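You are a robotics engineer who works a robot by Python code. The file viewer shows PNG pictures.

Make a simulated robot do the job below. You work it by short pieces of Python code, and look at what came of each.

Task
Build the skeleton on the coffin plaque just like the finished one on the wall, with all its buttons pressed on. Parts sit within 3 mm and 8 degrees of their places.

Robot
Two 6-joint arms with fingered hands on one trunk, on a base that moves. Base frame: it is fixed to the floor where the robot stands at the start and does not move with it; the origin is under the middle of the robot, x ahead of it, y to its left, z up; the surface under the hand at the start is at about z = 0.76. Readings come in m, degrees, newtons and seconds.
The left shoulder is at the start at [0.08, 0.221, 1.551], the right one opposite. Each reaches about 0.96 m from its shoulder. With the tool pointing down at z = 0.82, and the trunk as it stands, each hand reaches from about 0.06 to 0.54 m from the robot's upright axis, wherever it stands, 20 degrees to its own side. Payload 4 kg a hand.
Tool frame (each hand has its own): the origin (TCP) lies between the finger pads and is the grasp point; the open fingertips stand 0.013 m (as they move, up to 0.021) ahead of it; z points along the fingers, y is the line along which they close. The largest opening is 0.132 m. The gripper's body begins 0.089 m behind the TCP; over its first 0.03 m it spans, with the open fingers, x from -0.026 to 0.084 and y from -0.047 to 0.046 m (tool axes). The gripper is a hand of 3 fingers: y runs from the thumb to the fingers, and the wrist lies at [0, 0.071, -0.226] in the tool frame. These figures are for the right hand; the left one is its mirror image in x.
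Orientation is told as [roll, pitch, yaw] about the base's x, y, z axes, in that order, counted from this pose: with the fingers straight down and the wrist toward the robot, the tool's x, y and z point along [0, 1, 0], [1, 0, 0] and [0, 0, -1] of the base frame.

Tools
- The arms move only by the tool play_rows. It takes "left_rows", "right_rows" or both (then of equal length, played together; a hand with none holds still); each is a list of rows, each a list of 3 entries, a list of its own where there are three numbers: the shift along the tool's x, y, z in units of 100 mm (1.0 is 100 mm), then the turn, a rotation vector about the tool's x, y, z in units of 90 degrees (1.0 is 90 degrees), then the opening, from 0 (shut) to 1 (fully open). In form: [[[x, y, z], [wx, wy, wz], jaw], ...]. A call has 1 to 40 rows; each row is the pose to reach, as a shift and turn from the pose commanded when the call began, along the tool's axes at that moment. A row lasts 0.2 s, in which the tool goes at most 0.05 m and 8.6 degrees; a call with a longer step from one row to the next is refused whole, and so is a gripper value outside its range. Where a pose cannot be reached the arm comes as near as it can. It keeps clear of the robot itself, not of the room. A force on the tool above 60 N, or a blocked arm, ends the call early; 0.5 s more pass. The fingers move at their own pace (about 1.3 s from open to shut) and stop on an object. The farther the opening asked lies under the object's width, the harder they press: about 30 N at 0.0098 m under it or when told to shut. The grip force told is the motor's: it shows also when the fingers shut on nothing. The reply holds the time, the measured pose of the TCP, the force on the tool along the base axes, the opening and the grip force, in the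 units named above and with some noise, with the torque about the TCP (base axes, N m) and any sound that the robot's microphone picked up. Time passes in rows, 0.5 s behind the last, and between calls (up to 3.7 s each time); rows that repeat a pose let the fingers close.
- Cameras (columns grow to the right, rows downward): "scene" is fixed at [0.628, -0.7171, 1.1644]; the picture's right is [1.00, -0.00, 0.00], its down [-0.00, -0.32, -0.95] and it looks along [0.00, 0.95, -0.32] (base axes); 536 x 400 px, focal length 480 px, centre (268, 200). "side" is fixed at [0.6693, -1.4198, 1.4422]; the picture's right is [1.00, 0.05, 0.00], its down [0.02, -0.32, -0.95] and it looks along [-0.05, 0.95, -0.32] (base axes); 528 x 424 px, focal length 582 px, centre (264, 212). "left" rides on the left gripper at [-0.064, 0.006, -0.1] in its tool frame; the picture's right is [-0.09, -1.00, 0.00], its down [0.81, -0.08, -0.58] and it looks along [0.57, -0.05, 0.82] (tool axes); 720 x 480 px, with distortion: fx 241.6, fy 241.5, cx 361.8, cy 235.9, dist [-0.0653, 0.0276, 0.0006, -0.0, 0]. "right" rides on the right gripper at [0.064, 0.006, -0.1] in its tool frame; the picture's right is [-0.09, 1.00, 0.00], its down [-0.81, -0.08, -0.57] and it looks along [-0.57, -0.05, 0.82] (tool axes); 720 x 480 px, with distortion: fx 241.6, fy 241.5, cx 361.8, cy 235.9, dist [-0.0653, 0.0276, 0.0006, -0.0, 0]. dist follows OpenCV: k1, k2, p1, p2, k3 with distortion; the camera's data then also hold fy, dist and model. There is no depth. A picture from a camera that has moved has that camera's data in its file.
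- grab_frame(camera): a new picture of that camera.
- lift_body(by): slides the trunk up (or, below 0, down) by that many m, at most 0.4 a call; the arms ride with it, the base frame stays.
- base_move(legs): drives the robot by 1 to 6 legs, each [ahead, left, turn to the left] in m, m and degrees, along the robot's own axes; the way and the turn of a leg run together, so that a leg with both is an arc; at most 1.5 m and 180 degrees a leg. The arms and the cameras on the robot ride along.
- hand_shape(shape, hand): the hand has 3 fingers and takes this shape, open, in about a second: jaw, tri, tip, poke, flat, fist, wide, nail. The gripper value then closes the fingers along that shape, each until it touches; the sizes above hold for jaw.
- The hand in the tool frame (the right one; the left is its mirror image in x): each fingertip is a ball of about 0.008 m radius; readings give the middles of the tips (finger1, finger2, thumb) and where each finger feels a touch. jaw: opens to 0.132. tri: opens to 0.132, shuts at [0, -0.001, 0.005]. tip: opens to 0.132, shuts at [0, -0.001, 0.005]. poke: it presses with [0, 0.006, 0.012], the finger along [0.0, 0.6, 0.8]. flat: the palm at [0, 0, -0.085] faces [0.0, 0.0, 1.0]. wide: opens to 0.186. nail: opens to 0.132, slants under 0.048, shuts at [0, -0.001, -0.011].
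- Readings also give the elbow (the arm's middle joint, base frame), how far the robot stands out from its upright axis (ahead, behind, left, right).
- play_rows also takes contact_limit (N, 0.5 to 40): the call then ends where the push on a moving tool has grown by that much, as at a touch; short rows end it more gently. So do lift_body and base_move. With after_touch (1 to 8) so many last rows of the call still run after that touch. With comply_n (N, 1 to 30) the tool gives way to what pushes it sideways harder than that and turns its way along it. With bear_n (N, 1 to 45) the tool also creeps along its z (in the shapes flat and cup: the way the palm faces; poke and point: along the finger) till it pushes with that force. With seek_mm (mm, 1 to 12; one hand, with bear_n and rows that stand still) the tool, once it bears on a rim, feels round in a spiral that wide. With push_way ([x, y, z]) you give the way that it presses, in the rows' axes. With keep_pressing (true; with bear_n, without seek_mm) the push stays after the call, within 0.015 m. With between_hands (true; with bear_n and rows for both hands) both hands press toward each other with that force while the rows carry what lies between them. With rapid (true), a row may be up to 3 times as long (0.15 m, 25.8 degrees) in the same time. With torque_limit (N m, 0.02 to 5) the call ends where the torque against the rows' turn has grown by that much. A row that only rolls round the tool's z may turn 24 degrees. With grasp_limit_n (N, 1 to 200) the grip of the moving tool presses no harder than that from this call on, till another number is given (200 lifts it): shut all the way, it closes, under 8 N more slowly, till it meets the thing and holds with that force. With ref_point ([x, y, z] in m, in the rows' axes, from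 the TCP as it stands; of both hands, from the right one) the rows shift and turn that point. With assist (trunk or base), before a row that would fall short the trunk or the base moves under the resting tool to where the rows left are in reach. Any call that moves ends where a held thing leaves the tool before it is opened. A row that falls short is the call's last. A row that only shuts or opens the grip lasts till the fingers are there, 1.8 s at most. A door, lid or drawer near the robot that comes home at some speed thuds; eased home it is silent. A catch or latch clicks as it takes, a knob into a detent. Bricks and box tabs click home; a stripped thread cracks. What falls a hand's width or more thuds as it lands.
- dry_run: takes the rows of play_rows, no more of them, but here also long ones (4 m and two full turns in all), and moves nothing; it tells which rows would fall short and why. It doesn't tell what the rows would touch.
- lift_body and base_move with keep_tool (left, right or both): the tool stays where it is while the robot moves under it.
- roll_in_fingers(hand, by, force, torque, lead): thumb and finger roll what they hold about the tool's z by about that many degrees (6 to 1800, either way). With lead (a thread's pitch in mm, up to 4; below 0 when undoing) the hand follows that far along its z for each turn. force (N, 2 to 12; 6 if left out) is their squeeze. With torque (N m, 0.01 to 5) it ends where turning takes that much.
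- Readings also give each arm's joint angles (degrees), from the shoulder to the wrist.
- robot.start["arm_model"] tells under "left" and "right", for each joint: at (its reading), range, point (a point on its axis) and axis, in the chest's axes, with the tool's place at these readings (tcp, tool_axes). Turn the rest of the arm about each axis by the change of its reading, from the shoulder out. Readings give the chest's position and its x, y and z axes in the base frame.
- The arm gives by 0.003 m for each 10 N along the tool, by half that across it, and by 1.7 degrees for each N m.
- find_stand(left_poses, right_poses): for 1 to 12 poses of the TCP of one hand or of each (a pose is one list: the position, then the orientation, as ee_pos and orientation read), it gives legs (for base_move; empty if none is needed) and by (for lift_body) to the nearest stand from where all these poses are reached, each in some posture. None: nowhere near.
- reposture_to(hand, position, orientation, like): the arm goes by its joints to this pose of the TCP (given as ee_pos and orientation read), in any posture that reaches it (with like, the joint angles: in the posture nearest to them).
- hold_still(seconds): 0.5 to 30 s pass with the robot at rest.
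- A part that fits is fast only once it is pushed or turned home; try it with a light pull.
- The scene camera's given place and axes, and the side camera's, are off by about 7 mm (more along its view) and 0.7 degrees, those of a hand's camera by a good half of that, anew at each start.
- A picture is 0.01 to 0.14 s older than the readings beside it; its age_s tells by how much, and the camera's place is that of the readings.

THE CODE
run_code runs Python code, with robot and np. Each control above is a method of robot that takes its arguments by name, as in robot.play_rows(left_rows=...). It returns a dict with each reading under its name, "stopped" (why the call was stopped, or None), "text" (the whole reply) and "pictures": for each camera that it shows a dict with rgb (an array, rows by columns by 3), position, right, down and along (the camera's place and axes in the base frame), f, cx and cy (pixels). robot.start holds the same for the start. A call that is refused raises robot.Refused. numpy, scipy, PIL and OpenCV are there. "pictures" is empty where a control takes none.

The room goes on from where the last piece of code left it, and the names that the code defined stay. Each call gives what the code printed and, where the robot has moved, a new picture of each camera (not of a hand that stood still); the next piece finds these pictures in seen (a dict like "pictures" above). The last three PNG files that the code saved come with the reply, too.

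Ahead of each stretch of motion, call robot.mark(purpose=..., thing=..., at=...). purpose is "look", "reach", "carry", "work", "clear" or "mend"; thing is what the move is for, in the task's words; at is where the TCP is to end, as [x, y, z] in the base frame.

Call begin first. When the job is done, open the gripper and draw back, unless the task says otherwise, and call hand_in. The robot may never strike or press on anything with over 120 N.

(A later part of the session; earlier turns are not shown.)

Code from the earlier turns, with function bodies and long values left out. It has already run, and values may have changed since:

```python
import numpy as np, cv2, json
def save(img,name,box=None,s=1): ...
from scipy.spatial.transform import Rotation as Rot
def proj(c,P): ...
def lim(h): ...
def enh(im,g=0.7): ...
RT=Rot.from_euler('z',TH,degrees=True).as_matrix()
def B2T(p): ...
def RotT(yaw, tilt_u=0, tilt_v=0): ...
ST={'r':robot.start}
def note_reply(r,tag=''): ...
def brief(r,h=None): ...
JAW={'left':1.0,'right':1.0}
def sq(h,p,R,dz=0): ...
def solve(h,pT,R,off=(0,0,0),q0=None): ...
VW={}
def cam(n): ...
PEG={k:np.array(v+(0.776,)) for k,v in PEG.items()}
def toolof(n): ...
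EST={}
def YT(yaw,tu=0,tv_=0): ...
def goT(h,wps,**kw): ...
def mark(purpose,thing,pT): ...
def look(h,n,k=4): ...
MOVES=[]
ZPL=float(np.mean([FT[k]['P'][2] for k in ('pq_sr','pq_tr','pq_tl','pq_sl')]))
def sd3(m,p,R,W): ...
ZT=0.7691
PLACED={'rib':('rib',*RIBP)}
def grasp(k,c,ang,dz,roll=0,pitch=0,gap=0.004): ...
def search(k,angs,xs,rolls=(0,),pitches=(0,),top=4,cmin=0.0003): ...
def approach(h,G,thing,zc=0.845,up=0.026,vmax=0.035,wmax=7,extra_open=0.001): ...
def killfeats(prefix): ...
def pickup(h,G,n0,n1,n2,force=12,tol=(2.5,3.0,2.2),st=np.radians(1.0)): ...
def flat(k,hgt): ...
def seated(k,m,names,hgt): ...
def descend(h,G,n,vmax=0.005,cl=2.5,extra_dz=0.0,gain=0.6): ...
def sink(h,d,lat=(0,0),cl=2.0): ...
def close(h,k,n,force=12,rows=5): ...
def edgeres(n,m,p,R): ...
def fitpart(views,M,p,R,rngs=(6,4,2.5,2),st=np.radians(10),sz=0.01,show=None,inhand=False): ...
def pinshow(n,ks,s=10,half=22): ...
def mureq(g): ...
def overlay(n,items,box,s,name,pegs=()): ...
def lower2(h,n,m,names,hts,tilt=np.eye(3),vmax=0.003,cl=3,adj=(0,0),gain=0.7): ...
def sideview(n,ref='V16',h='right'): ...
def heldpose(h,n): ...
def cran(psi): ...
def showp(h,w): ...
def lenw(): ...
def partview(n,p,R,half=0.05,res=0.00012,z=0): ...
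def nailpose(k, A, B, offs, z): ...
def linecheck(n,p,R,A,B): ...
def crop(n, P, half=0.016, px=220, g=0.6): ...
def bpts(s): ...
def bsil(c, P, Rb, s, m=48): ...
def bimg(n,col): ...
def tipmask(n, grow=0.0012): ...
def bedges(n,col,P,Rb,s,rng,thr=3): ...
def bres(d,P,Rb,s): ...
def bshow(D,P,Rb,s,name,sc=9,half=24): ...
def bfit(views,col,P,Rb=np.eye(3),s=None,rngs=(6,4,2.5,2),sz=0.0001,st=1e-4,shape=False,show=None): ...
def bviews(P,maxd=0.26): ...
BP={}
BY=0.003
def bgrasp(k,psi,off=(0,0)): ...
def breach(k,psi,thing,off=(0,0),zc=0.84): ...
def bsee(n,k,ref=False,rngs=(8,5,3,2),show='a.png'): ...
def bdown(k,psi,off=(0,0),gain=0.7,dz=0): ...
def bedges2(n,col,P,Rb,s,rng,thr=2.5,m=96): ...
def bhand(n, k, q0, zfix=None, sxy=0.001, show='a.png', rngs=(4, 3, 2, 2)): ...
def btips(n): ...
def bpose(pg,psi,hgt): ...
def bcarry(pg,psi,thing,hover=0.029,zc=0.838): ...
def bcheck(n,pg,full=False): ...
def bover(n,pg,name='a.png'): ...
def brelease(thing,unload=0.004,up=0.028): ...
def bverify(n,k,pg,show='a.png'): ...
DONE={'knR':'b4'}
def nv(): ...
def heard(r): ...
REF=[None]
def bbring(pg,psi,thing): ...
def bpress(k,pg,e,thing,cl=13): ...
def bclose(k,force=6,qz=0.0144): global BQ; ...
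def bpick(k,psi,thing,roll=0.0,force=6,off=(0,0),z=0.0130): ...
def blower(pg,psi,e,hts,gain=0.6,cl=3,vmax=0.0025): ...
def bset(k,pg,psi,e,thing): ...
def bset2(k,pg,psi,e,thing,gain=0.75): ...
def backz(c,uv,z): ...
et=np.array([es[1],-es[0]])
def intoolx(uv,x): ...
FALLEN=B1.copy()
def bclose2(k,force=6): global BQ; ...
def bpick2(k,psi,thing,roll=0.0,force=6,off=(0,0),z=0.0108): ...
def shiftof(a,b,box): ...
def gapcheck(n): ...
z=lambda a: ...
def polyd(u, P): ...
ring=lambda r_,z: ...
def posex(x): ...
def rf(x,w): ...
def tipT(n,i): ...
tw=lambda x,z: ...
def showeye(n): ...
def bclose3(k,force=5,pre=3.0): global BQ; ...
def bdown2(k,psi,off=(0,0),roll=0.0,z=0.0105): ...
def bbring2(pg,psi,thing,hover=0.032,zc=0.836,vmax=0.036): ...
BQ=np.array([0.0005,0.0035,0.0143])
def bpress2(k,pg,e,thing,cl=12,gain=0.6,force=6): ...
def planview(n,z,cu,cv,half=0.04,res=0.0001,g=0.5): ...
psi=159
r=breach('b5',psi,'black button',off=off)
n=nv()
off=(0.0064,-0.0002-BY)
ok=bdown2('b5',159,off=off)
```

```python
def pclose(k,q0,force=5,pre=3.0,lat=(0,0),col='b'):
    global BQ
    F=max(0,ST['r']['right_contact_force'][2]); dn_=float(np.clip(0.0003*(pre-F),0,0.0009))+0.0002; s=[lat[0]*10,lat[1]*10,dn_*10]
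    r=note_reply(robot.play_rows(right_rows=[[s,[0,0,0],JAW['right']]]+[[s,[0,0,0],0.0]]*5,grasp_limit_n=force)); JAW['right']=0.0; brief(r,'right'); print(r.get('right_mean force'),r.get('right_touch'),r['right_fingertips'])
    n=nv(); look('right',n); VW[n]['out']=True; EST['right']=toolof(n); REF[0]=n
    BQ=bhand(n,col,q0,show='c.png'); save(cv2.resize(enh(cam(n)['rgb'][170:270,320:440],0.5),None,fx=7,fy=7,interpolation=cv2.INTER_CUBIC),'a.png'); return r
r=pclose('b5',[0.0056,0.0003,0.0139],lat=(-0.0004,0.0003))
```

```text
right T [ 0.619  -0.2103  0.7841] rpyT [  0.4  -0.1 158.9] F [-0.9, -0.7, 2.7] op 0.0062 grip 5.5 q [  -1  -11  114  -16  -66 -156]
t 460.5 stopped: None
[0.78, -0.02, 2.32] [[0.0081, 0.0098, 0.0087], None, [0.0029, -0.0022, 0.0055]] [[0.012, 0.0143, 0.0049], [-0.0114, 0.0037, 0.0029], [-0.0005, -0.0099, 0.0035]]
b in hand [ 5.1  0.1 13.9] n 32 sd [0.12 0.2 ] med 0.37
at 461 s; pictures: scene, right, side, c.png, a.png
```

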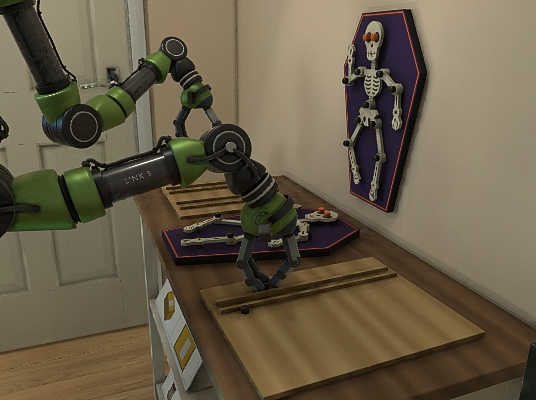

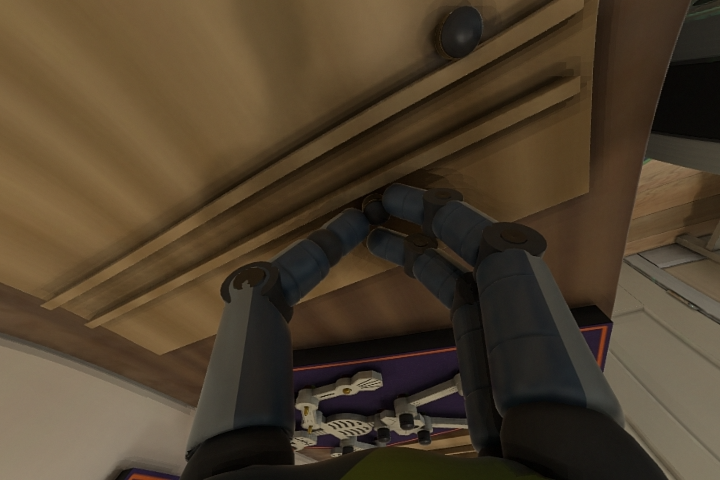

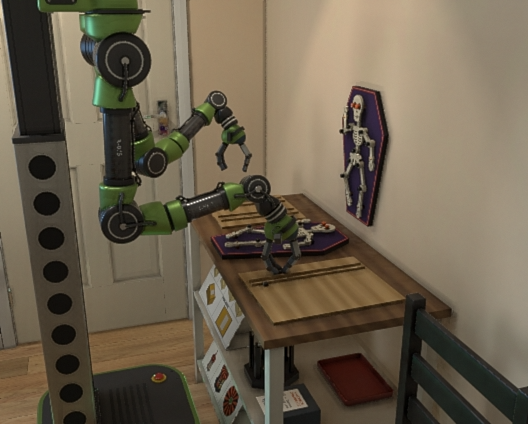

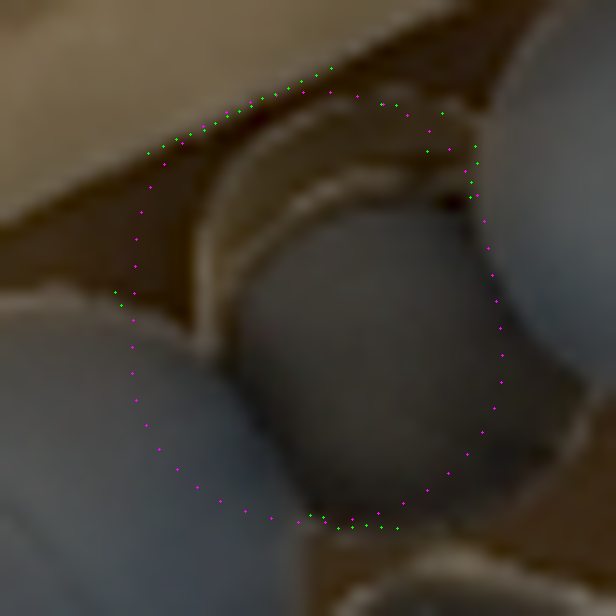

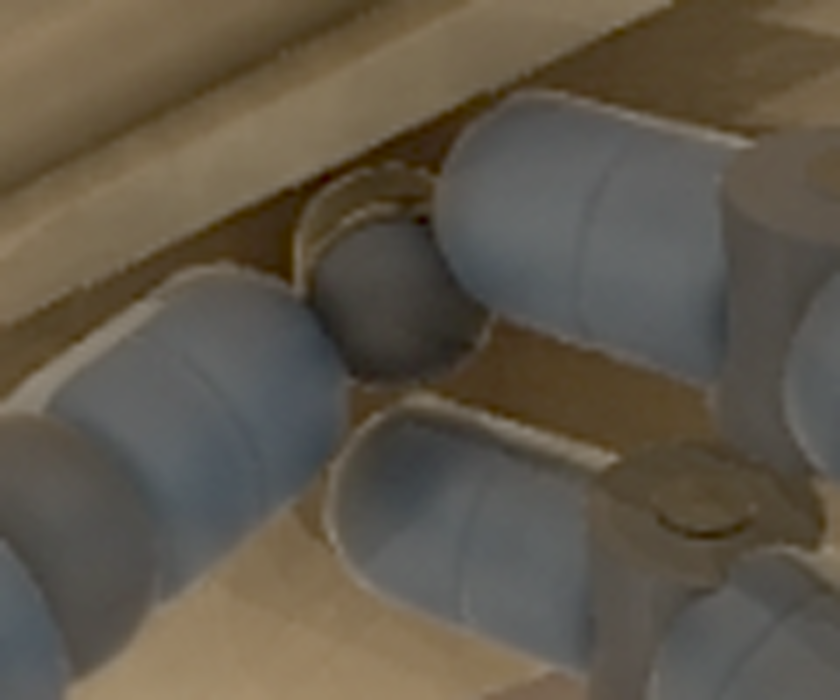

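```python
BQ=bhand(REF[0],'b',[0.0052,0.0026,0.0139],show=None,rngs=(2.5,2,2))
hp,hR=bpose('elL',150,0.032); p0,R0_=EST['right']; mark('carry','black button',hp-[0,0,0.0144])
r=goT('right',[(p0+[0,0.001,0.003],R0_,None),(p0+[0.008,0.020,0.005],R0_,None)],vmax=0.006,hold=2); print(heard(r),r.get('right_touch'),r['right_fingertips'])
n=nv(); look('right',n,6); VW[n]['out']=True; EST['right']=toolof(n); q=bhand(n,'b',BQ,show='c.png',rngs=(2.5,2,2))
save(np.hstack([cv2.resize(enh(cam(m)['rgb'][175:255,335:425],0.5),None,fx=7,fy=7,interpolation=cv2.INTER_CUBIC) for m in (REF[0],n)]),'a.png')
```

```text
b in hand [ 4.4  3.1 13.9] n 49 sd [0.12 0.1 ] med 0.33
right rows 8 unreached 0 margin 16.0 max joint step 1 end q [  -5   -8  113  -18  -68 -153]
right T [ 0.6267 -0.1892  0.787 ] rpyT [  0.4  -0.1 158.9] F [-0.7, 0.4, -0.1] op 0.0057 grip 3.2 q [  -5   -9  113  -18  -68 -153]
t 463.0 stopped: None
[] [[0.0077, 0.01, 0.0057], None, [0.0029, -0.0034, 0.0063]] [[0.012, 0.0143, 0.0049], [-0.0118, 0.0059, 0.0036], [-0.0003, -0.0111, 0.0041]]
b in hand [ 4.7  2.7 13.9] n 52 sd [0.09 0.11] med 0.26
at 463 s; pictures: scene, right, side, c.png, a.png
```

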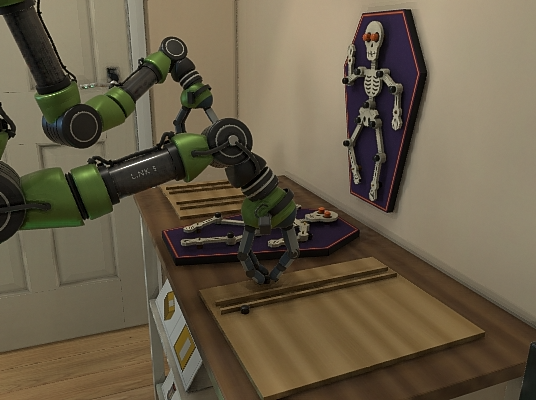

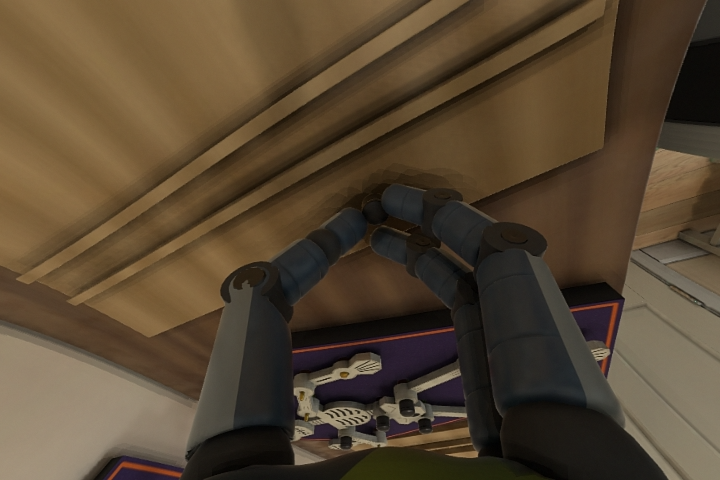

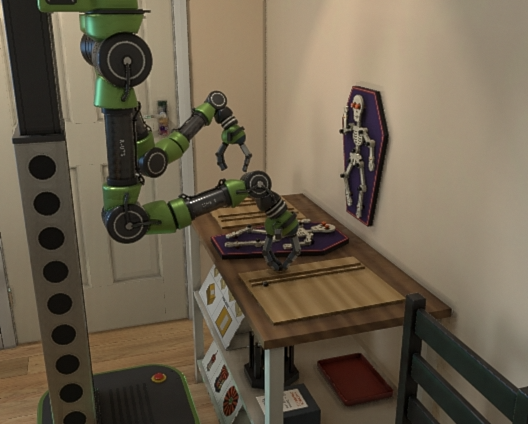

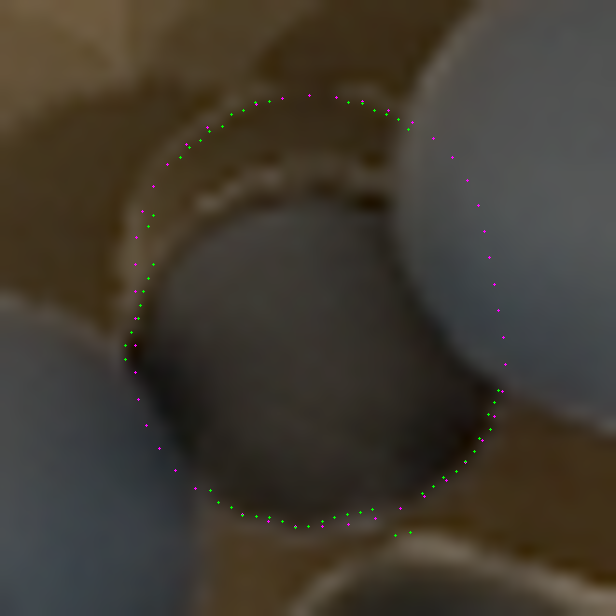

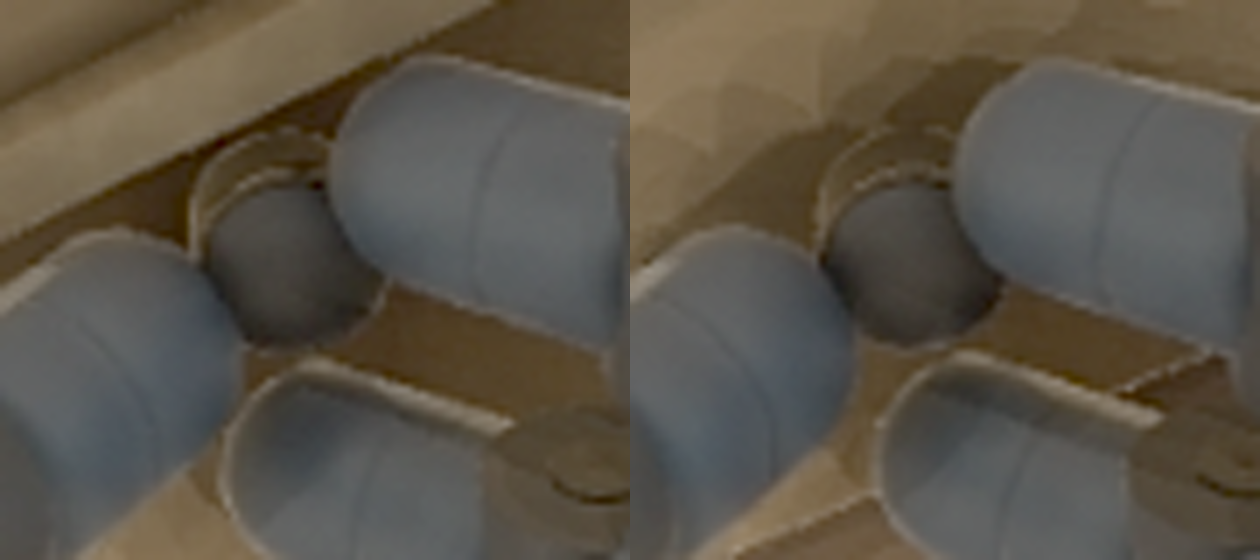

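```python
BQ=np.array([0.0047,0.0027,0.0139]); psi=155
hp,hR=bpose('elL',psi,0.031); p0,R0_=EST['right']; d=hp-p0; d[2]=0; d/=np.linalg.norm(d)
r=goT('right',[(np.r_[(p0+0.035*d)[:2],0.818],R0_,None),(np.r_[(p0+0.09*d)[:2],0.831],R0_,None),(np.r_[(hp-0.03*d)[:2],0.831],hR,None),(hp,hR,None)],vmax=0.03,wmax=6,hold=2)
print(heard(r),r.get('right_touch'),r['right_fingertips']); n=nv(); e=bcheck(n,'elL')
if not r['stopped']: q=bhand(n,'b',BQ,show='c.png',rngs=(2.5,2,2))
bover(n,'elL','b.png'); save(np.hstack([cv2.resize(enh(cam(m)['rgb'][175:255,335:425],0.5),None,fx=7,fy=7,interpolation=cv2.INTER_CUBIC) for m in (REF[0],n)]),'a.png')
```

```text
right rows 16 unreached 0 margin 20.0 max joint step 7 end q [ -36   31   66  -35  -78 -117]
right T [0.7615 0.1164 0.824 ] rpyT [ -0.1  -0.1 155.2] F [0.9, 0.4, 0.4] op 0.0058 grip 2.6 q [ -36   30   69  -35  -79 -118]
t 466.4 stopped: None
[] [[0.0085, 0.008, 0.0054], None, [0.0033, -0.0041, 0.0065]] [[0.0113, 0.0126, 0.0051], [-0.0118, 0.0059, 0.0036], [-0.0003, -0.0111, 0.0041]]
  V122 2 pts rms 0.29 worst w_bl 0.4; 9 line pts rms 0.07 e [-0.02 -0.04  0.01] [ 0.   0.3 -0.6]
button bottom minus peg [-1.6  0.6 33. ] tips say [1.3 3.7]
b in hand [ 4.9  3.  13.9] n 25 sd [0.1  0.14] med 0.15
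at 466 s; pictures: scene, right, side, c.png, b.png, a.png
```

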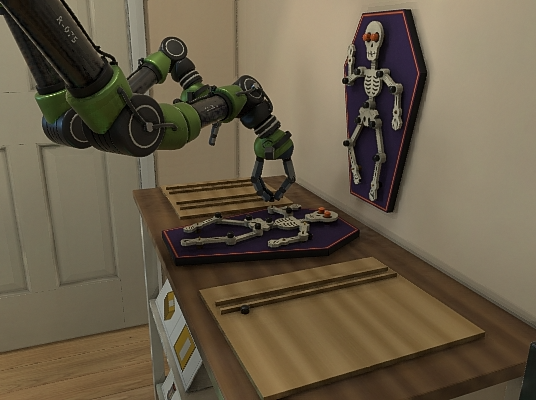

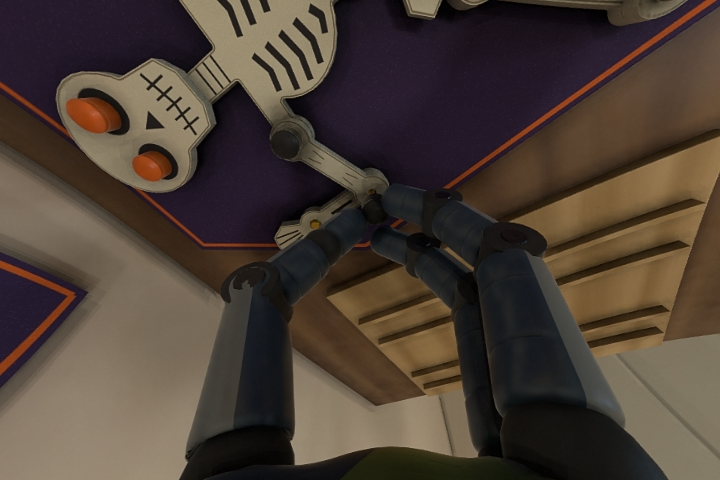

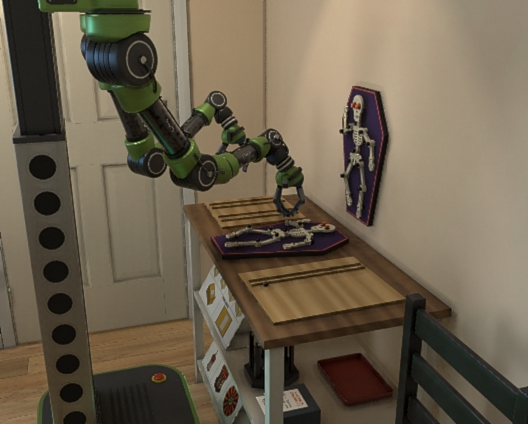

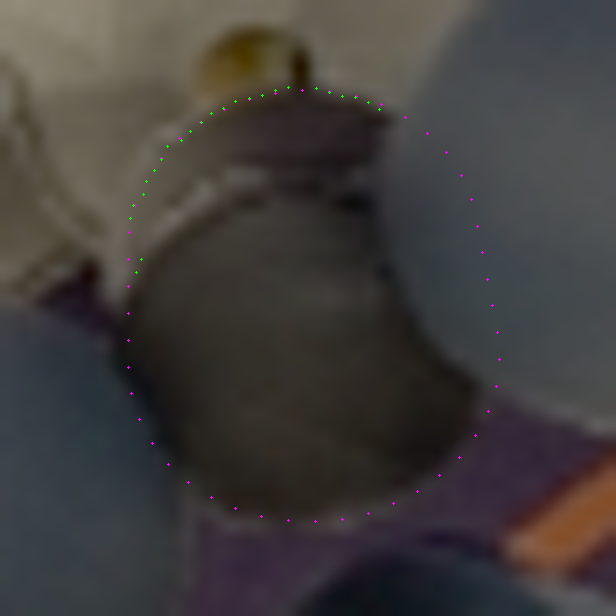

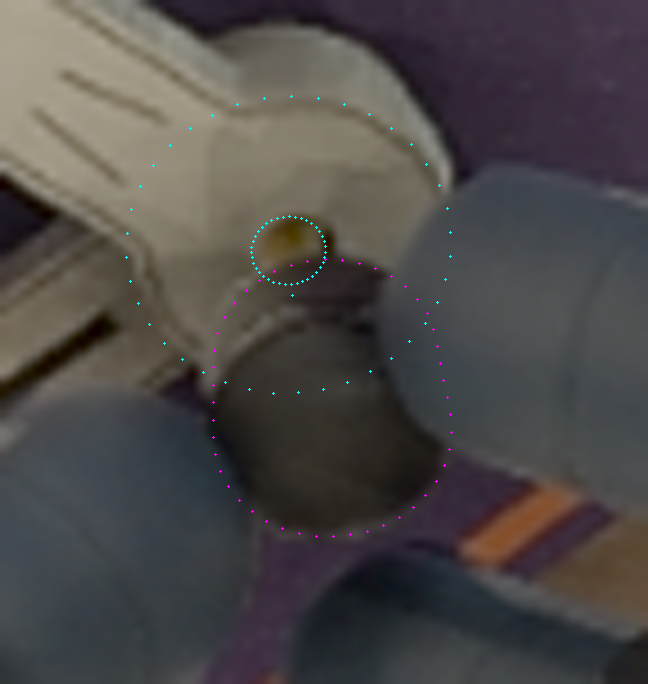

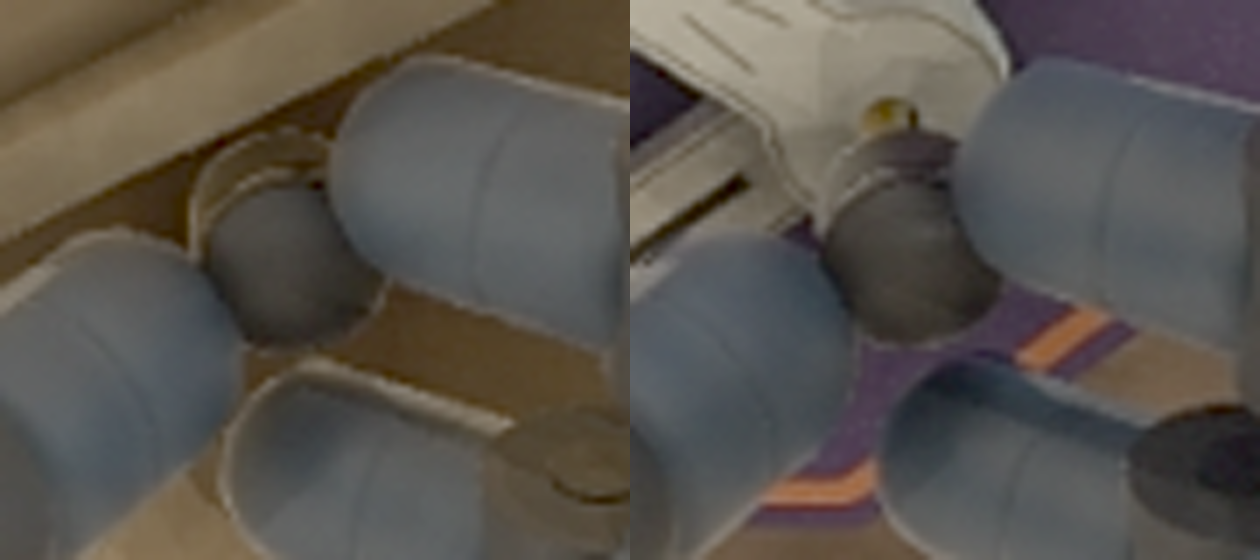

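```python
BQ=np.array([0.0048,0.0026,0.0139]); tp,tR=toolof('V122'); e=tp+tR@BQ-np.r_[PEG['elL'][:2],ZPL]
r=blower('elL',155,e,[0.0280,0.0256],gain=0.75,cl=2.5,vmax=0.004); print(heard(r),r.get('right_touch'))
n=nv(); e=bcheck(n,'elL'); bover(n,'elL','c.png')
if not r['stopped'] and np.hypot(*e[:2])<0.0011:
    r=blower('elL',155,e,[min(0.0243,e[2]-0.0007),0.0180],gain=0.5,cl=3); print(heard(r),r.get('right_touch')); n=nv(); e=bcheck(n,'elL'); bover(n,'elL','b.png')
```

```text
right rows 5 unreached 0 margin 36.5 max joint step 1 end q [ -36   30   66  -35  -78 -117]
right T [0.7632 0.1174 0.8163] rpyT [ -0.1   0.  155.1] F [0.5, 0.3, -0.1] op 0.0058 grip 2.8 q [ -36   30   67  -35  -78 -117]
t 467.6 stopped: None
[] [[0.008, 0.0083, 0.0054], None, [0.0025, -0.004, 0.005]]
  V123 3 pts rms 0.69 worst pq_sl 1.1; 8 line pts rms 0.05 e [-0.01 -0.07  0.  ] [-0.1 -0.  -1.1]
button bottom minus peg [-0.7  0.6 25.1] tips say [1.3 3.7]
right rows 6 unreached 0 margin 37.6 max joint step 1 end q [ -36   30   65  -35  -76 -116]
right T [0.7655 0.1159 0.8102] rpyT [ -0.1   0.  155.1] F [-1.3, 0.0, 0.7] op 0.0058 grip 3.5 q [ -36   30   66  -35  -77 -116]
t 469.0 stopped: None
[] [[0.0092, 0.0097, 0.0058], None, [0.0034, -0.0041, 0.006]]
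  V124 3 pts rms 0.29 worst w_bl 0.3; 9 line pts rms 0.11 e [0.02 0.02 0.02] [ 0.9 -0.2 -0.5]
button bottom minus peg [ 0.5  0.5 18.4] tips say [1.3 3.7]
at 469 s; pictures: scene, right, side, c.png, b.png
```

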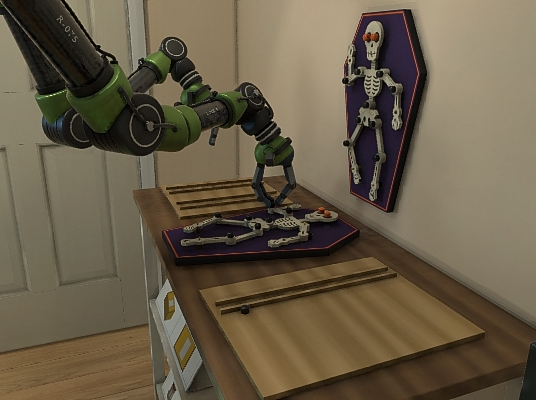

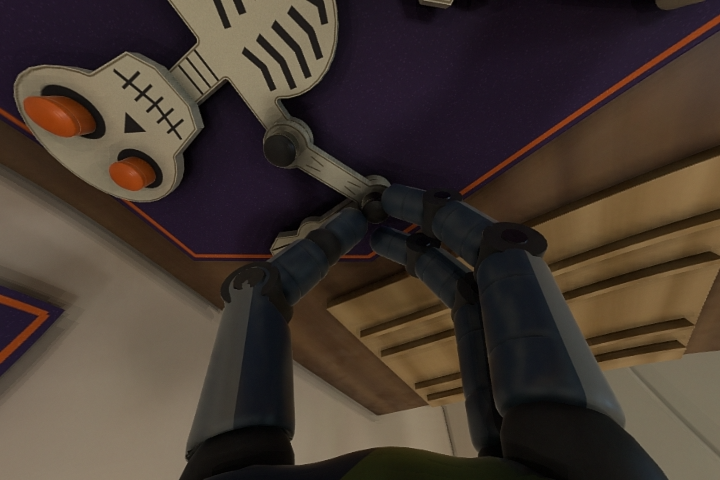

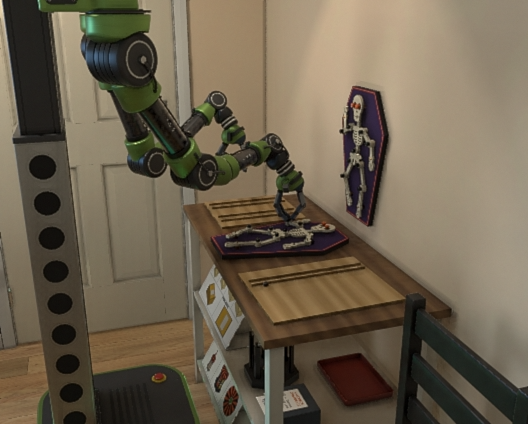

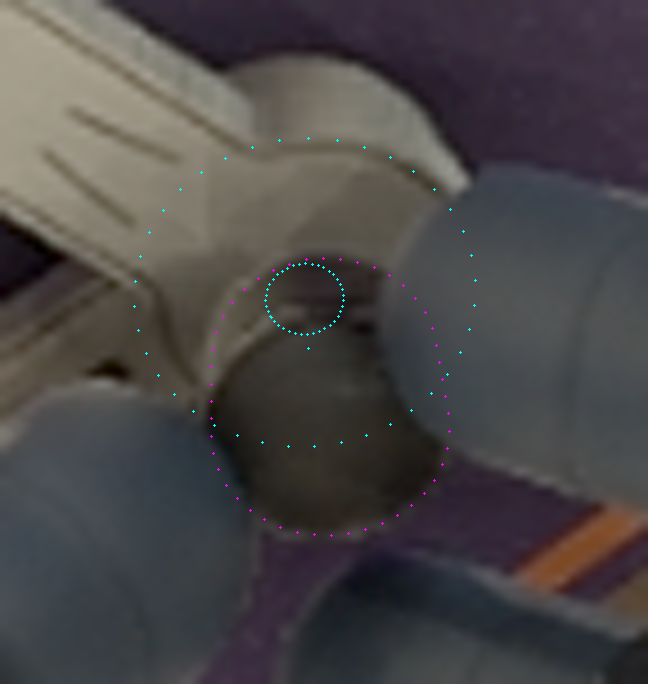

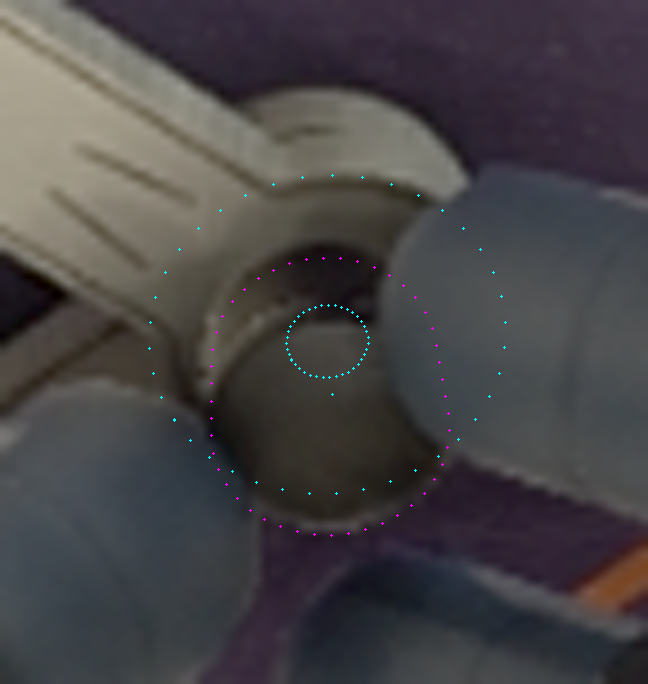

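```python
ok=bpress2('b5','elL',e,'black button',gain=0.3); print(ok,DONE)
```

```text
right rows 9 unreached 0 margin 38.7 max joint step 1 end q [ -36   31   64  -36  -75 -116]
right T [0.7632 0.1166 0.8089] rpyT [  0.    0.  155.2] F [-0.3, -2.8, 11.4] op 0.0063 grip 6.2 q [ -36   30   65  -35  -76 -116]
t 471.0 stopped: None
['heard: snap'] [-0.13, -3.21, 11.24] [[0.0083, 0.0099, 0.0099], None, [0.0024, -0.0041, 0.0039]]
right T [0.7641 0.1161 0.8337] rpyT [ -0.1   0.  155.1] F [-0.4, 0.5, -0.3] op 0.0159 grip 0.0 q [ -36   30   70  -35  -80 -119]
t 473.1 stopped: None
[]
  V125 3 pts rms 0.31 worst w_bl 0.5; 10 line pts rms 0.09 e [0.   0.03 0.02] [ 0.8 -0.  -0.4]
elL button (height fixed) minus peg [ 0.   0.1 17.4] {'n': [39], 'med': 0.23, 'sd': [0.12, 0.11, 0.1]}
True {'knR': 'b4', 'knL': 'b7', 'hipL': 'b9', 'hipR': 'b8', 'waist': 'b3', 'eyeR': 'o1', 'eyeL': 'o2', 'shL': 'b2', 'elL': 'b5'}
at 473 s; pictures: scene, right, side, a.png
```

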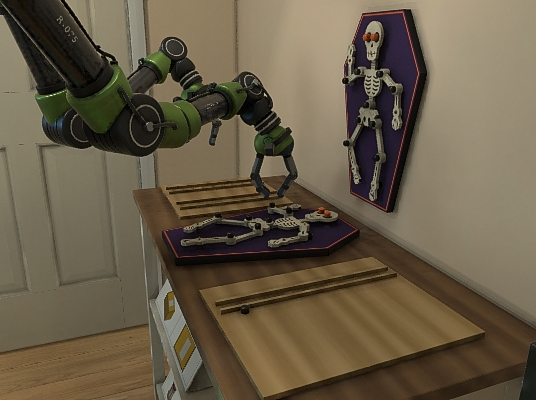

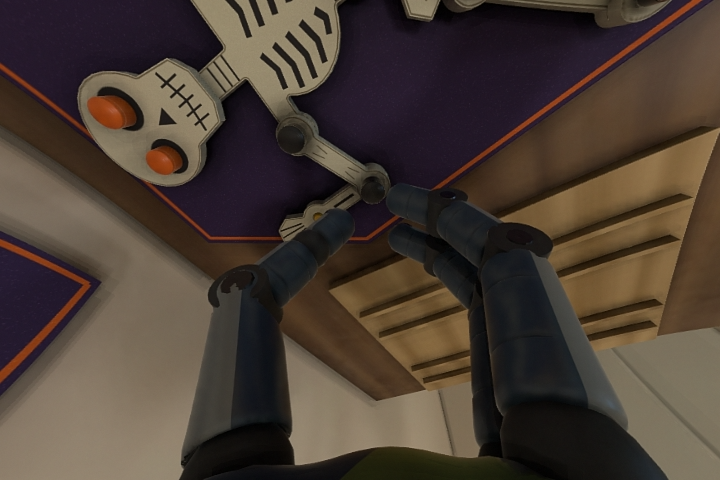

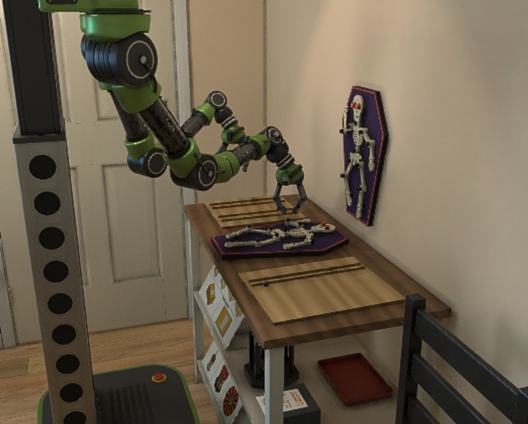

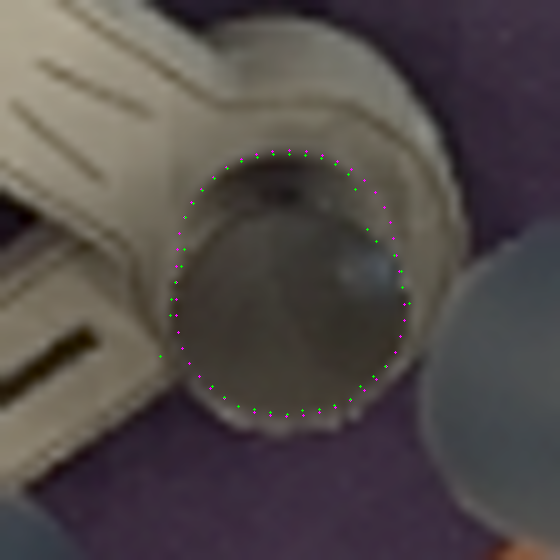

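```python
def fingerpts(x,y,sg,thumb):
    # spheres along one finger in the tool frame: (centre, radius)
    z=(np.interp(abs(y),[0.005,0.010,0.017,0.04],[0.002,0.0034,0.0037,0.0037]) if thumb else np.interp(abs(y),[0.005,0.009,0.017,0.04],[0.0038,0.0049,0.0052,0.0048]))
    t=np.array([x,y,z]); al=np.radians(np.interp(abs(y),[0.008,0.021,0.044,0.074],[48,39,24,5])); d=np.array([0,sg*np.sin(al),-np.cos(al)]); bk=np.array([0,sg*np.cos(al),np.sin(al)])
    r0=0.0085 if thumb else 0.0078; mid=t+0.024*d; kn=np.array([x,sg*(0.0385+0.47*(abs(y)-0.005)+(0.002 if thumb else 0)),-0.042]); ba=np.array([x,sg*0.034,-0.09])
    S=[(t+a*d,r0+0.04*a) for a in np.linspace(0,0.024,9)]+[(mid+[s,0,0],0.0085) for s in (-0.002,0.002)]
    S+=[(mid+(kn-mid)*a,0.0095) for a in (0.25,0.5,0.75)]+[(kn+[s,0,0],0.0105) for s in (-0.003,0.003)]+[(kn+(ba-kn)*a,0.0115) for a in (0.25,0.5,0.75,1)]
    nl=(0.0074,0.0074) if thumb else (0.0064,0.0060)
    S+=[(t-nl[0]*d+nl[1]*bk+[s,0,0],0.0002) for s in (-0.004,0,0.004)]
    return np.array([s[0] for s in S]),np.array([s[1] for s in S])
def handpts(y1,y2,yt,body=True):
    P=[fingerpts(0.012,y1,1,False),fingerpts(-0.012,y2,1,False),fingerpts(0,yt,-1,True)]
    C=np.vstack([p[0] for p in P]); R_=np.concatenate([p[1] for p in P]); idx=np.repeat([0,1,2],len(P[0][1]))
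    if body:
        Bc=[(0,y,-0.112) for y in (-0.022,0,0.022)]+[(0,0.02,-0.16),(0,0.045,-0.19),(0,0.071,-0.226)]+[(x,y,z) for x in (0.06,0.084) for y in (-0.006,0.018) for z in (-0.089,-0.115)]
        C=np.vstack([C,Bc]); R_=np.r_[R_,[0.027]*3,0.034,0.042,0.055,[0.001]*8]; idx=np.r_[idx,[3]*6,[4]*8]
    return C,R_,idx
def sd_bones(W):
    D=[sd3(m,p,R,W) for k,(m,p,R) in PLACED.items()]
    for k,p in PEG.items():
        rr=np.linalg.norm(W[:,:2]-p[:2],axis=1); top=0.0275 if k in DONE else (0.0125 if k[:2]=='wr' else 0.0238); rad=0.0066 if k in DONE else 0.0025
        a=rr-rad; b=W[:,2]-ZPL-top; D.append(np.hypot(np.maximum(a,0),np.maximum(b,0))+np.minimum(np.maximum(a,b),0))
    return np.min(D,0)
def pinchR(psi,side,phi):
    # tool axes for a two-tip pinch; side +1: finger1, -1: finger2; phi>0 raises the free finger
    a=np.array([side*np.sin(np.radians(25.3)),np.cos(np.radians(25.3)),0]); R0=YT(psi)
    Ra_=R0@Rot.from_rotvec(a*np.radians(phi)).as_matrix(); Rb_=R0@Rot.from_rotvec(-a*np.radians(phi)).as_matrix()
    f=np.array([-side,0,0.]); up=lambda R:(R@f)[2]
    return Ra_ if (up(Ra_)>up(Rb_))==(phi>0) else Rb_
def evalpinch(B,psi,side,phi,lat,along=0.0,op=0.0158,hb=0.0099):
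    Rt=pinchR(psi,side,phi); a=Rt@np.array([side*np.sin(np.radians(25.3)),np.cos(np.radians(25.3)),0]); nrm=np.array([a[1],-a[0],0]); nrm*=np.sign(nrm[:2]@et)
    c0=np.array([side*0.0061,-0.0004,0.0043]); p=np.r_[B[:2],0]+lat*nrm+along*a-Rt@c0
    yc=0.0122-0.5*(0.0144-np.sqrt(0.0144**2-lat**2))*2.2
    Co,Ro,io=handpts(op,op,-op-0.001); Cc,Rc,ic=handpts(*((yc,0.005) if side>0 else (0.005,yc)),-yc-0.001)
    p[2]=ZPL-min(((Co@Rt.T)[:,2]-Ro).min(),((Cc@Rt.T)[:,2]-Rc).min())
    Wo=p+Co@Rt.T; Wc=p+Cc@Rt.T
    co=min((sd_bones(Wo+[0,0,dz])-Ro).min() for dz in (0,0.003,0.006,0.009)); cc=(sd_bones(Wc)-Rc).min()
    n1=len(Co[io==0]); tips=Wc[[0 if side>0 else n1,2*n1]]; h=np.maximum(0,tips[:,2]-ZPL-hb)
    dev=np.degrees(np.hypot(np.arcsin(lat/0.0144),np.arcsin(np.clip(h.max()/0.0085,0,1))))
    return co,cc,dev,p,Rt,tips
B1=FALLEN; res=[]
for side in (1,-1):
    for psi in range(-180,180,5):
        for phi in (-4,0,60,68):
            for lat in np.arange(0.002,0.0085,0.0005):
                co,cc,dev,p,Rt,tips=evalpinch(B1,psi,side,phi,lat)
                if co>0.0005 and cc>0.0003: res.append((round(dev,1),side,psi,phi,round(lat*1e3,1),round(co*1e3,1),round(cc*1e3,1))); break
                if min(co,cc)<-0.007: break
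res.sort()
for x in res[:25]: print(x)
```

```text
(np.float64(21.3), 1, 50, 0, np.float64(5.0), np.float64(0.6), np.float64(0.4))
(np.float64(23.4), 1, 45, 0, np.float64(5.5), np.float64(0.9), np.float64(0.8))
(np.float64(26.8), 1, 45, -4, np.float64(5.0), np.float64(0.8), np.float64(1.0))
(np.float64(28.5), 1, 50, -4, np.float64(5.5), np.float64(1.4), np.float64(0.6))
(np.float64(29.8), 1, 40, 0, np.float64(7.0), np.float64(0.6), np.float64(0.7))
(np.float64(32.1), -1, -100, 0, np.float64(7.5), np.float64(1.7), np.float64(0.5))
(np.float64(32.1), -1, -95, -4, np.float64(6.5), np.float64(1.2), np.float64(0.7))
(np.float64(32.1), 1, 40, -4, np.float64(6.5), np.float64(0.6), np.float64(1.0))
(np.float64(32.4), -1, 90, 60, np.float64(7.5), np.float64(2.0), np.float64(0.5))
(np.float64(32.4), -1, 95, 60, np.float64(7.5), np.float64(0.7), np.float64(1.1))
(np.float64(34.0), 1, 55, -4, np.float64(7.0), np.float64(0.6), np.float64(0.8))
(np.float64(35.3), -1, 90, 68, np.float64(7.5), np.float64(2.1), np.float64(0.5))
(np.float64(35.3), -1, 95, 68, np.float64(7.5), np.float64(0.8), np.float64(1.7))
(np.float64(36.0), -1, -100, -4, np.float64(7.5), np.float64(2.6), np.float64(0.4))
(np.float64(38.1), -1, -90, -4, np.float64(8.0), np.float64(0.6), np.float64(3.0))
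(np.float64(90.4), 1, -180, 68, np.float64(2.0), np.float64(3.2), np.float64(2.6))
(np.float64(90.4), 1, -175, 68, np.float64(2.0), np.float64(3.5), np.float64(2.9))
(np.float64(90.4), 1, -170, 68, np.float64(2.0), np.float64(3.9), np.float64(2.7))
(np.float64(90.4), 1, -165, 68, np.float64(2.0), np.float64(4.1), np.float64(2.7))
(np.float64(90.4), 1, -160, 68, np.float64(2.0), np.float64(4.2), np.float64(3.0))
(np.float64(90.4), 1, -155, 68, np.float64(2.0), np.float64(4.8), np.float64(3.7))
(np.float64(90.4), 1, -150, 68, np.float64(2.0), np.float64(5.8), np.float64(4.7))
(np.float64(90.4), 1, -145, 68, np.float64(2.0), np.float64(7.1), np.float64(5.9))
(np.float64(90.4), 1, -140, 68, np.float64(2.0), np.float64(7.5), np.float64(7.1))
(np.float64(90.4), 1, -135, 68, np.float64(2.0), np.float64(7.5), np.float64(8.4))
at 473 s; pictures: none, as the robot has not moved
```

```python
print(lim('right'))
def sq2(p,R,dz=0,seeds=([0,30,70,-20,-100,-40],[0,30,70,20,-100,40],[0,0,110,0,-60,-60],[0,0,110,-40,-60,-20],[0,0,110,40,-60,-100])):
    out=[]
    for s in seeds:
        q,m=solve('right',p,RT@R,dz,q0=s)
        if q is not None: out.append((m,q))
    if not out: return 'none'
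    m,q=max(out,key=lambda a:a[0]); return '%s m%.0f'%(np.round(q).astype(int).tolist(),m)
for dz in (0,0.02,0.035,0.05,0.07):
    print('dz',dz)
    for nm_,p,R in [('corner48',[0.781,-0.066,ZPL+0.014],YT(48)),('corner-100',[0.781,-0.066,ZPL+0.014],YT(-100)),('elR70',[0.755,-0.064,0.81],YT(70)),('shR90',[0.78,-0.02,0.81],YT(90)),('b6',[0.557,-0.271,ZT+0.014],YT(-24)),('tray66',[0.60,-0.34,ZT+0.014],YT(66)),('tray66 55',[0.60,-0.34,ZT+0.014],pinchR(66,1,55)),('tray48 55',[0.62,-0.34,ZT+0.014],pinchR(48,1,55)),('tray-66 72',[0.70,-0.32,ZT+0.014],pinchR(-66,-1,72)),('tray-40 72',[0.72,-0.32,ZT+0.014],pinchR(-40,-1,72))]:
        print('   ',nm_,sq2(np.array(p),R,dz))
```

```text
[[-107.  107.]
 [ -66.  124.]
 [   2.  147.]
 [-164.  164.]
 [-115.  115.]
 [-172.  172.]]
dz 0
    corner48 [-17, 42, 43, -22, -118, -36] m-3
    corner-100 [-6, 24, 72, 38, -85, 106] m30
    elR70 [-20, 31, 63, -34, -118, -61] m-3
    shR90 [-24, 35, 57, -38, -107, -72] m8
    b6 [16, 2, 100, 8, -142, 13] m-27
    tray66 [12, 3, 100, -41, -107, -89] m8
    tray66 55 [25, -26, 113, -26, -45, -62] m34
    tray48 55 [10, -21, 110, -44, -66, -29] m37
    tray-66 72 [37, -9, 90, 61, -75, -8] m40
    tray-40 72 [41, 8, 72, 57, -100, -25] m15
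dz 0.02
    corner48 [-17, 43, 36, -21, -114, -34] m1
    corner-100 [-6, 24, 69, 39, -82, 104] m33
    elR70 [-20, 32, 60, -33, -115, -58] m-0
    shR90 [-24, 36, 53, -37, -104, -70] m11
    b6 [16, 2, 97, 8, -139, 12] m-24
    tray66 [13, 2, 97, -41, -105, -87] m10
    tray66 55 [25, -25, 110, -28, -42, -59] m37
    tray48 55 [10, -21, 107, -45, -64, -27] m40
    tray-66 72 [37, -8, 86, 62, -73, -12] m42
    tray-40 72 [41, 9, 67, 57, -98, -28] m17
dz 0.035
    corner48 [-17, 45, 30, -21, -109, -32] m6
    corner-100 [-6, 24, 66, 39, -80, 103] m35
    elR70 [-20, 32, 57, -33, -113, -57] m2
    shR90 [-24, 36, 49, -37, -102, -68] m13
    b6 [16, 2, 95, 7, -136, 12] m-21
    tray66 [13, 2, 94, -40, -103, -85] m12
    tray66 55 [25, -25, 107, -29, -40, -58] m40
    tray48 55 [10, -20, 104, -46, -62, -25] m43
    tray-66 72 [37, -7, 83, 63, -72, -14] m43
    tray-40 72 [41, 10, 63, 56, -96, -31] m19
dz 0.05
    corner48 [-17, 50, 17, -20, -102, -29] m13
    corner-100 [-6, 25, 63, 39, -78, 101] m37
    elR70 [-20, 33, 53, -32, -111, -55] m4
    shR90 [-24, 37, 45, -36, -99, -66] m16
    b6 [16, 2, 92, 7, -134, 11] m-19
    tray66 [13, 2, 92, -40, -101, -84] m14
    tray66 55 [25, -24, 104, -31, -38, -56] m42
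    tray48 55 [10, -20, 101, -47, -60, -23] m46
    tray-66 72 [37, -6, 79, 63, -71, -16] m44
    tray-40 72 [41, 11, 58, 56, -94, -33] m21
dz 0.07
    corner48 none
    corner-100 [-6, 25, 58, 40, -75, 98] m40
    elR70 [-20, 34, 48, -31, -107, -53] m8
    shR90 [-24, 39, 38, -36, -95, -63] m20
    b6 [16, 2, 89, 7, -130, 11] m-15
    tray66 [13, 3, 88, -40, -98, -82] m17
    tray66 55 [25, -23, 100, -33, -35, -53] m43
    tray48 55 [10, -19, 97, -48, -58, -20] m47
    tray-66 72 [37, -5, 74, 65, -69, -20] m46
    tray-40 72 [41, 14, 52, 56, -92, -37] m23
at 473 s; pictures: none, as the robot has not moved
```

```python
for m in MOVES:
    r_=m['r']; h=m['h']; T=r_.get(h+'_touch')
    if not T or r_[h+'_grasp_force']<2: continue
    tips_=np.array(r_[h+'_fingertips']); z=B2T(np.array(r_[h+'_ee_pos']))[2]
    if z<0.80: continue
    o=[]
    for t,c_ in zip(T,tips_):
        if isinstance(t,list): d=np.array(t)-c_; o.append('%3.0f(%.1f)'%(np.degrees(np.arcsin(d[2]/np.linalg.norm(d))),np.linalg.norm(d)*1e3))
        else: o.append('  -  ')
    print(r_['t'],h[0],'z %.3f'%z,'op %.1f'%(r_[h+'_opening']*1e3),'grip',r_[h+'_grasp_force'],o)
```

```text
67.7 l z 0.819 op 14.2 grip 11.8 ['  4(5.9)', ' -3(5.3)', '  8(5.3)']
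104.3 l z 0.822 op 4.7 grip 10.4 [' 69(9.0)', ' 76(8.6)', ' 46(6.4)']
106.6 l z 0.802 op 5.0 grip 10.0 [' 70(10.1)', ' 75(10.2)', ' 33(6.1)']
120.6 l z 0.817 op 12.0 grip 8.1 [' -2(7.4)', '  4(6.5)', ' -1(8.8)']
122.6 l z 0.802 op 11.5 grip 8.2 ['-13(6.3)', '  3(6.4)', ' 21(6.5)']
138.7 l z 0.820 op 11.5 grip 11.8 [' -2(5.8)', ' -1(7.6)', ' 23(6.9)']
140.5 l z 0.802 op 12.0 grip 12.1 ['  1(5.9)', ' -1(7.8)', ' 15(6.1)']
156.4 l z 0.819 op 11.0 grip 11.5 ['  3(6.1)', '-12(5.6)', ' 11(6.7)']
158.4 l z 0.802 op 11.1 grip 12.1 ['-12(5.6)', '-13(6.0)', ' 19(7.3)']
176.7 l z 0.819 op 12.1 grip 5.6 ['  -  ', '-18(5.9)', '  4(7.7)']
178.4 l z 0.807 op 12.1 grip 5.4 ['  -  ', '-13(6.4)', '  1(7.8)']
179.8 l z 0.803 op 12.0 grip 5.2 ['  2(7.3)', '-16(5.4)', ' 15(6.3)']
181.2 l z 0.801 op 10.4 grip 7.7 ['  -  ', '-10(5.2)', ' 15(7.9)']
195.6 l z 0.821 op 10.8 grip 8.9 [' -3(5.6)', ' -5(5.8)', '  3(6.1)']
197.0 l z 0.811 op 10.8 grip 8.3 [' -2(6.0)', '-10(5.0)', '  1(5.5)']
212.5 r z 0.801 op 40.0 grip 5.3 [' 58(10.4)', ' 58(11.7)', ' 77(9.6)']
232.6 r z 0.862 op 52.2 grip 12.4 ['  5(5.7)', ' 13(4.5)', '  3(6.6)']
235.3 r z 0.813 op 52.2 grip 11.8 ['  7(4.8)', ' -1(4.5)', '  6(6.3)']
253.5 r z 0.827 op 49.9 grip 4.7 [' 60(10.5)', ' 60(10.3)', ' 75(11.2)']
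255.2 r z 0.817 op 49.9 grip 5.2 [' 60(11.4)', ' 62(10.1)', ' 63(10.5)']
257.3 r z 0.811 op 49.9 grip 4.9 [' 62(11.1)', ' 57(9.8)', ' 69(8.7)']
288.8 r z 0.827 op 41.9 grip 5.7 [' 61(9.0)', ' 62(11.1)', ' 80(11.6)']
290.9 r z 0.821 op 41.9 grip 4.9 [' 62(9.7)', ' 58(11.1)', ' 77(10.5)']
291.6 r z 0.821 op 41.9 grip 4.9 [' 56(9.5)', ' 62(10.5)', ' 74(10.5)']
293.7 r z 0.811 op 42.0 grip 4.9 [' 59(8.0)', ' 56(11.3)', ' 82(10.1)']
305.3 r z 0.820 op 3.8 grip 5.9 [' -5(6.2)', '  4(6.5)', ' 19(7.6)']
307.1 r z 0.814 op 4.2 grip 6.1 ['  4(6.9)', '  4(6.5)', ' 26(8.5)']
309.3 r z 0.809 op 4.3 grip 6.0 [' 17(7.1)', ' 11(7.0)', ' 11(8.1)']
311.3 r z 0.809 op 5.5 grip 6.5 [' 31(6.4)', ' 26(5.4)', ' 15(6.6)']
324.8 r z 0.821 op 6.1 grip 4.3 ['  7(7.5)', ' 18(7.3)', ' 15(6.6)']
326.5 r z 0.811 op 6.6 grip 4.1 ['  9(6.6)', '  5(6.3)', ' 21(6.7)']
328.7 r z 0.809 op 5.6 grip 5.7 [' 24(5.6)', ' 44(5.8)', '  6(6.4)']
343.1 r z 0.820 op 2.4 grip 6.3 [' 10(6.9)', '  6(6.2)', ' 29(6.3)']
343.8 r z 0.820 op 2.4 grip 6.1 [' 14(6.5)', '  3(5.9)', ' 23(6.3)']
345.4 r z 0.811 op 2.4 grip 5.5 ['  5(7.6)', ' 10(6.5)', ' 23(7.8)']
347.4 r z 0.809 op 3.5 grip 5.6 ['  5(6.3)', '  4(5.3)', ' 56(6.2)']
360.6 r z 0.822 op 3.6 grip 5.9 [' -6(7.1)', ' 10(6.2)', ' 30(8.0)']
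362.3 r z 0.816 op 3.7 grip 6.3 ['  0(6.5)', ' -2(6.4)', ' 33(7.3)']
363.0 r z 0.816 op 3.7 grip 6.1 [' -2(7.2)', ' 10(6.0)', ' 29(8.4)']
364.8 r z 0.812 op 3.6 grip 6.0 ['  9(6.7)', ' -3(5.9)', ' 29(7.9)']
367.1 r z 0.810 op 2.8 grip 6.3 ['  7(5.2)', '  0(6.1)', ' 30(8.0)']
381.3 r z 0.822 op 3.4 grip 4.3 ['  9(6.8)', '  4(6.5)', ' 27(7.6)']
382.5 r z 0.819 op 3.4 grip 4.0 ['  7(6.7)', '  8(6.6)', ' 28(7.8)']
383.4 r z 0.818 op 3.4 grip 4.4 ['  8(6.1)', '  7(6.4)', ' 24(7.7)']
385.1 r z 0.811 op 3.4 grip 4.1 [' 24(6.6)', '  7(6.6)', ' 21(7.8)']
387.3 r z 0.808 op 3.6 grip 6.0 [' 33(5.3)', ' 22(6.0)', '  6(7.2)']
410.6 r z 0.820 op 3.2 grip 6.4 [' 12(7.8)', ' 12(7.0)', ' 21(8.6)']
412.2 r z 0.812 op 3.1 grip 5.2 [' 18(7.1)', '  9(7.6)', ' 31(6.8)']
414.4 r z 0.809 op 4.2 grip 6.1 [' 24(5.4)', ' 17(5.8)', ' 18(5.4)']
446.9 r z 0.822 op 0.4 grip 3.4 ['  1(6.5)', '  6(7.4)', ' 25(8.1)']
447.8 r z 0.817 op 2.4 grip 3.6 [' -1(6.2)', '  5(6.9)', ' 26(7.3)']
449.4 r z 0.815 op 2.4 grip 5.0 ['  9(6.7)', '  8(6.5)', ' 12(6.9)']
451.3 r z 0.813 op 0.9 grip 5.3 [' 51(8.7)', ' 36(6.0)', ' 29(6.2)']
466.4 r z 0.824 op 5.8 grip 2.6 ['  3(5.4)', '  -  ', ' 17(8.2)']
467.6 r z 0.816 op 5.8 grip 2.8 ['  3(5.4)', '  -  ', '  7(7.7)']
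469.0 r z 0.810 op 5.8 grip 3.5 [' 11(3.6)', '  -  ', ' 13(8.1)']
471.0 r z 0.809 op 6.3 grip 6.2 [' 51(7.6)', '  -  ', '  6(6.6)']
at 473 s; pictures: none, as the robot has not moved
```

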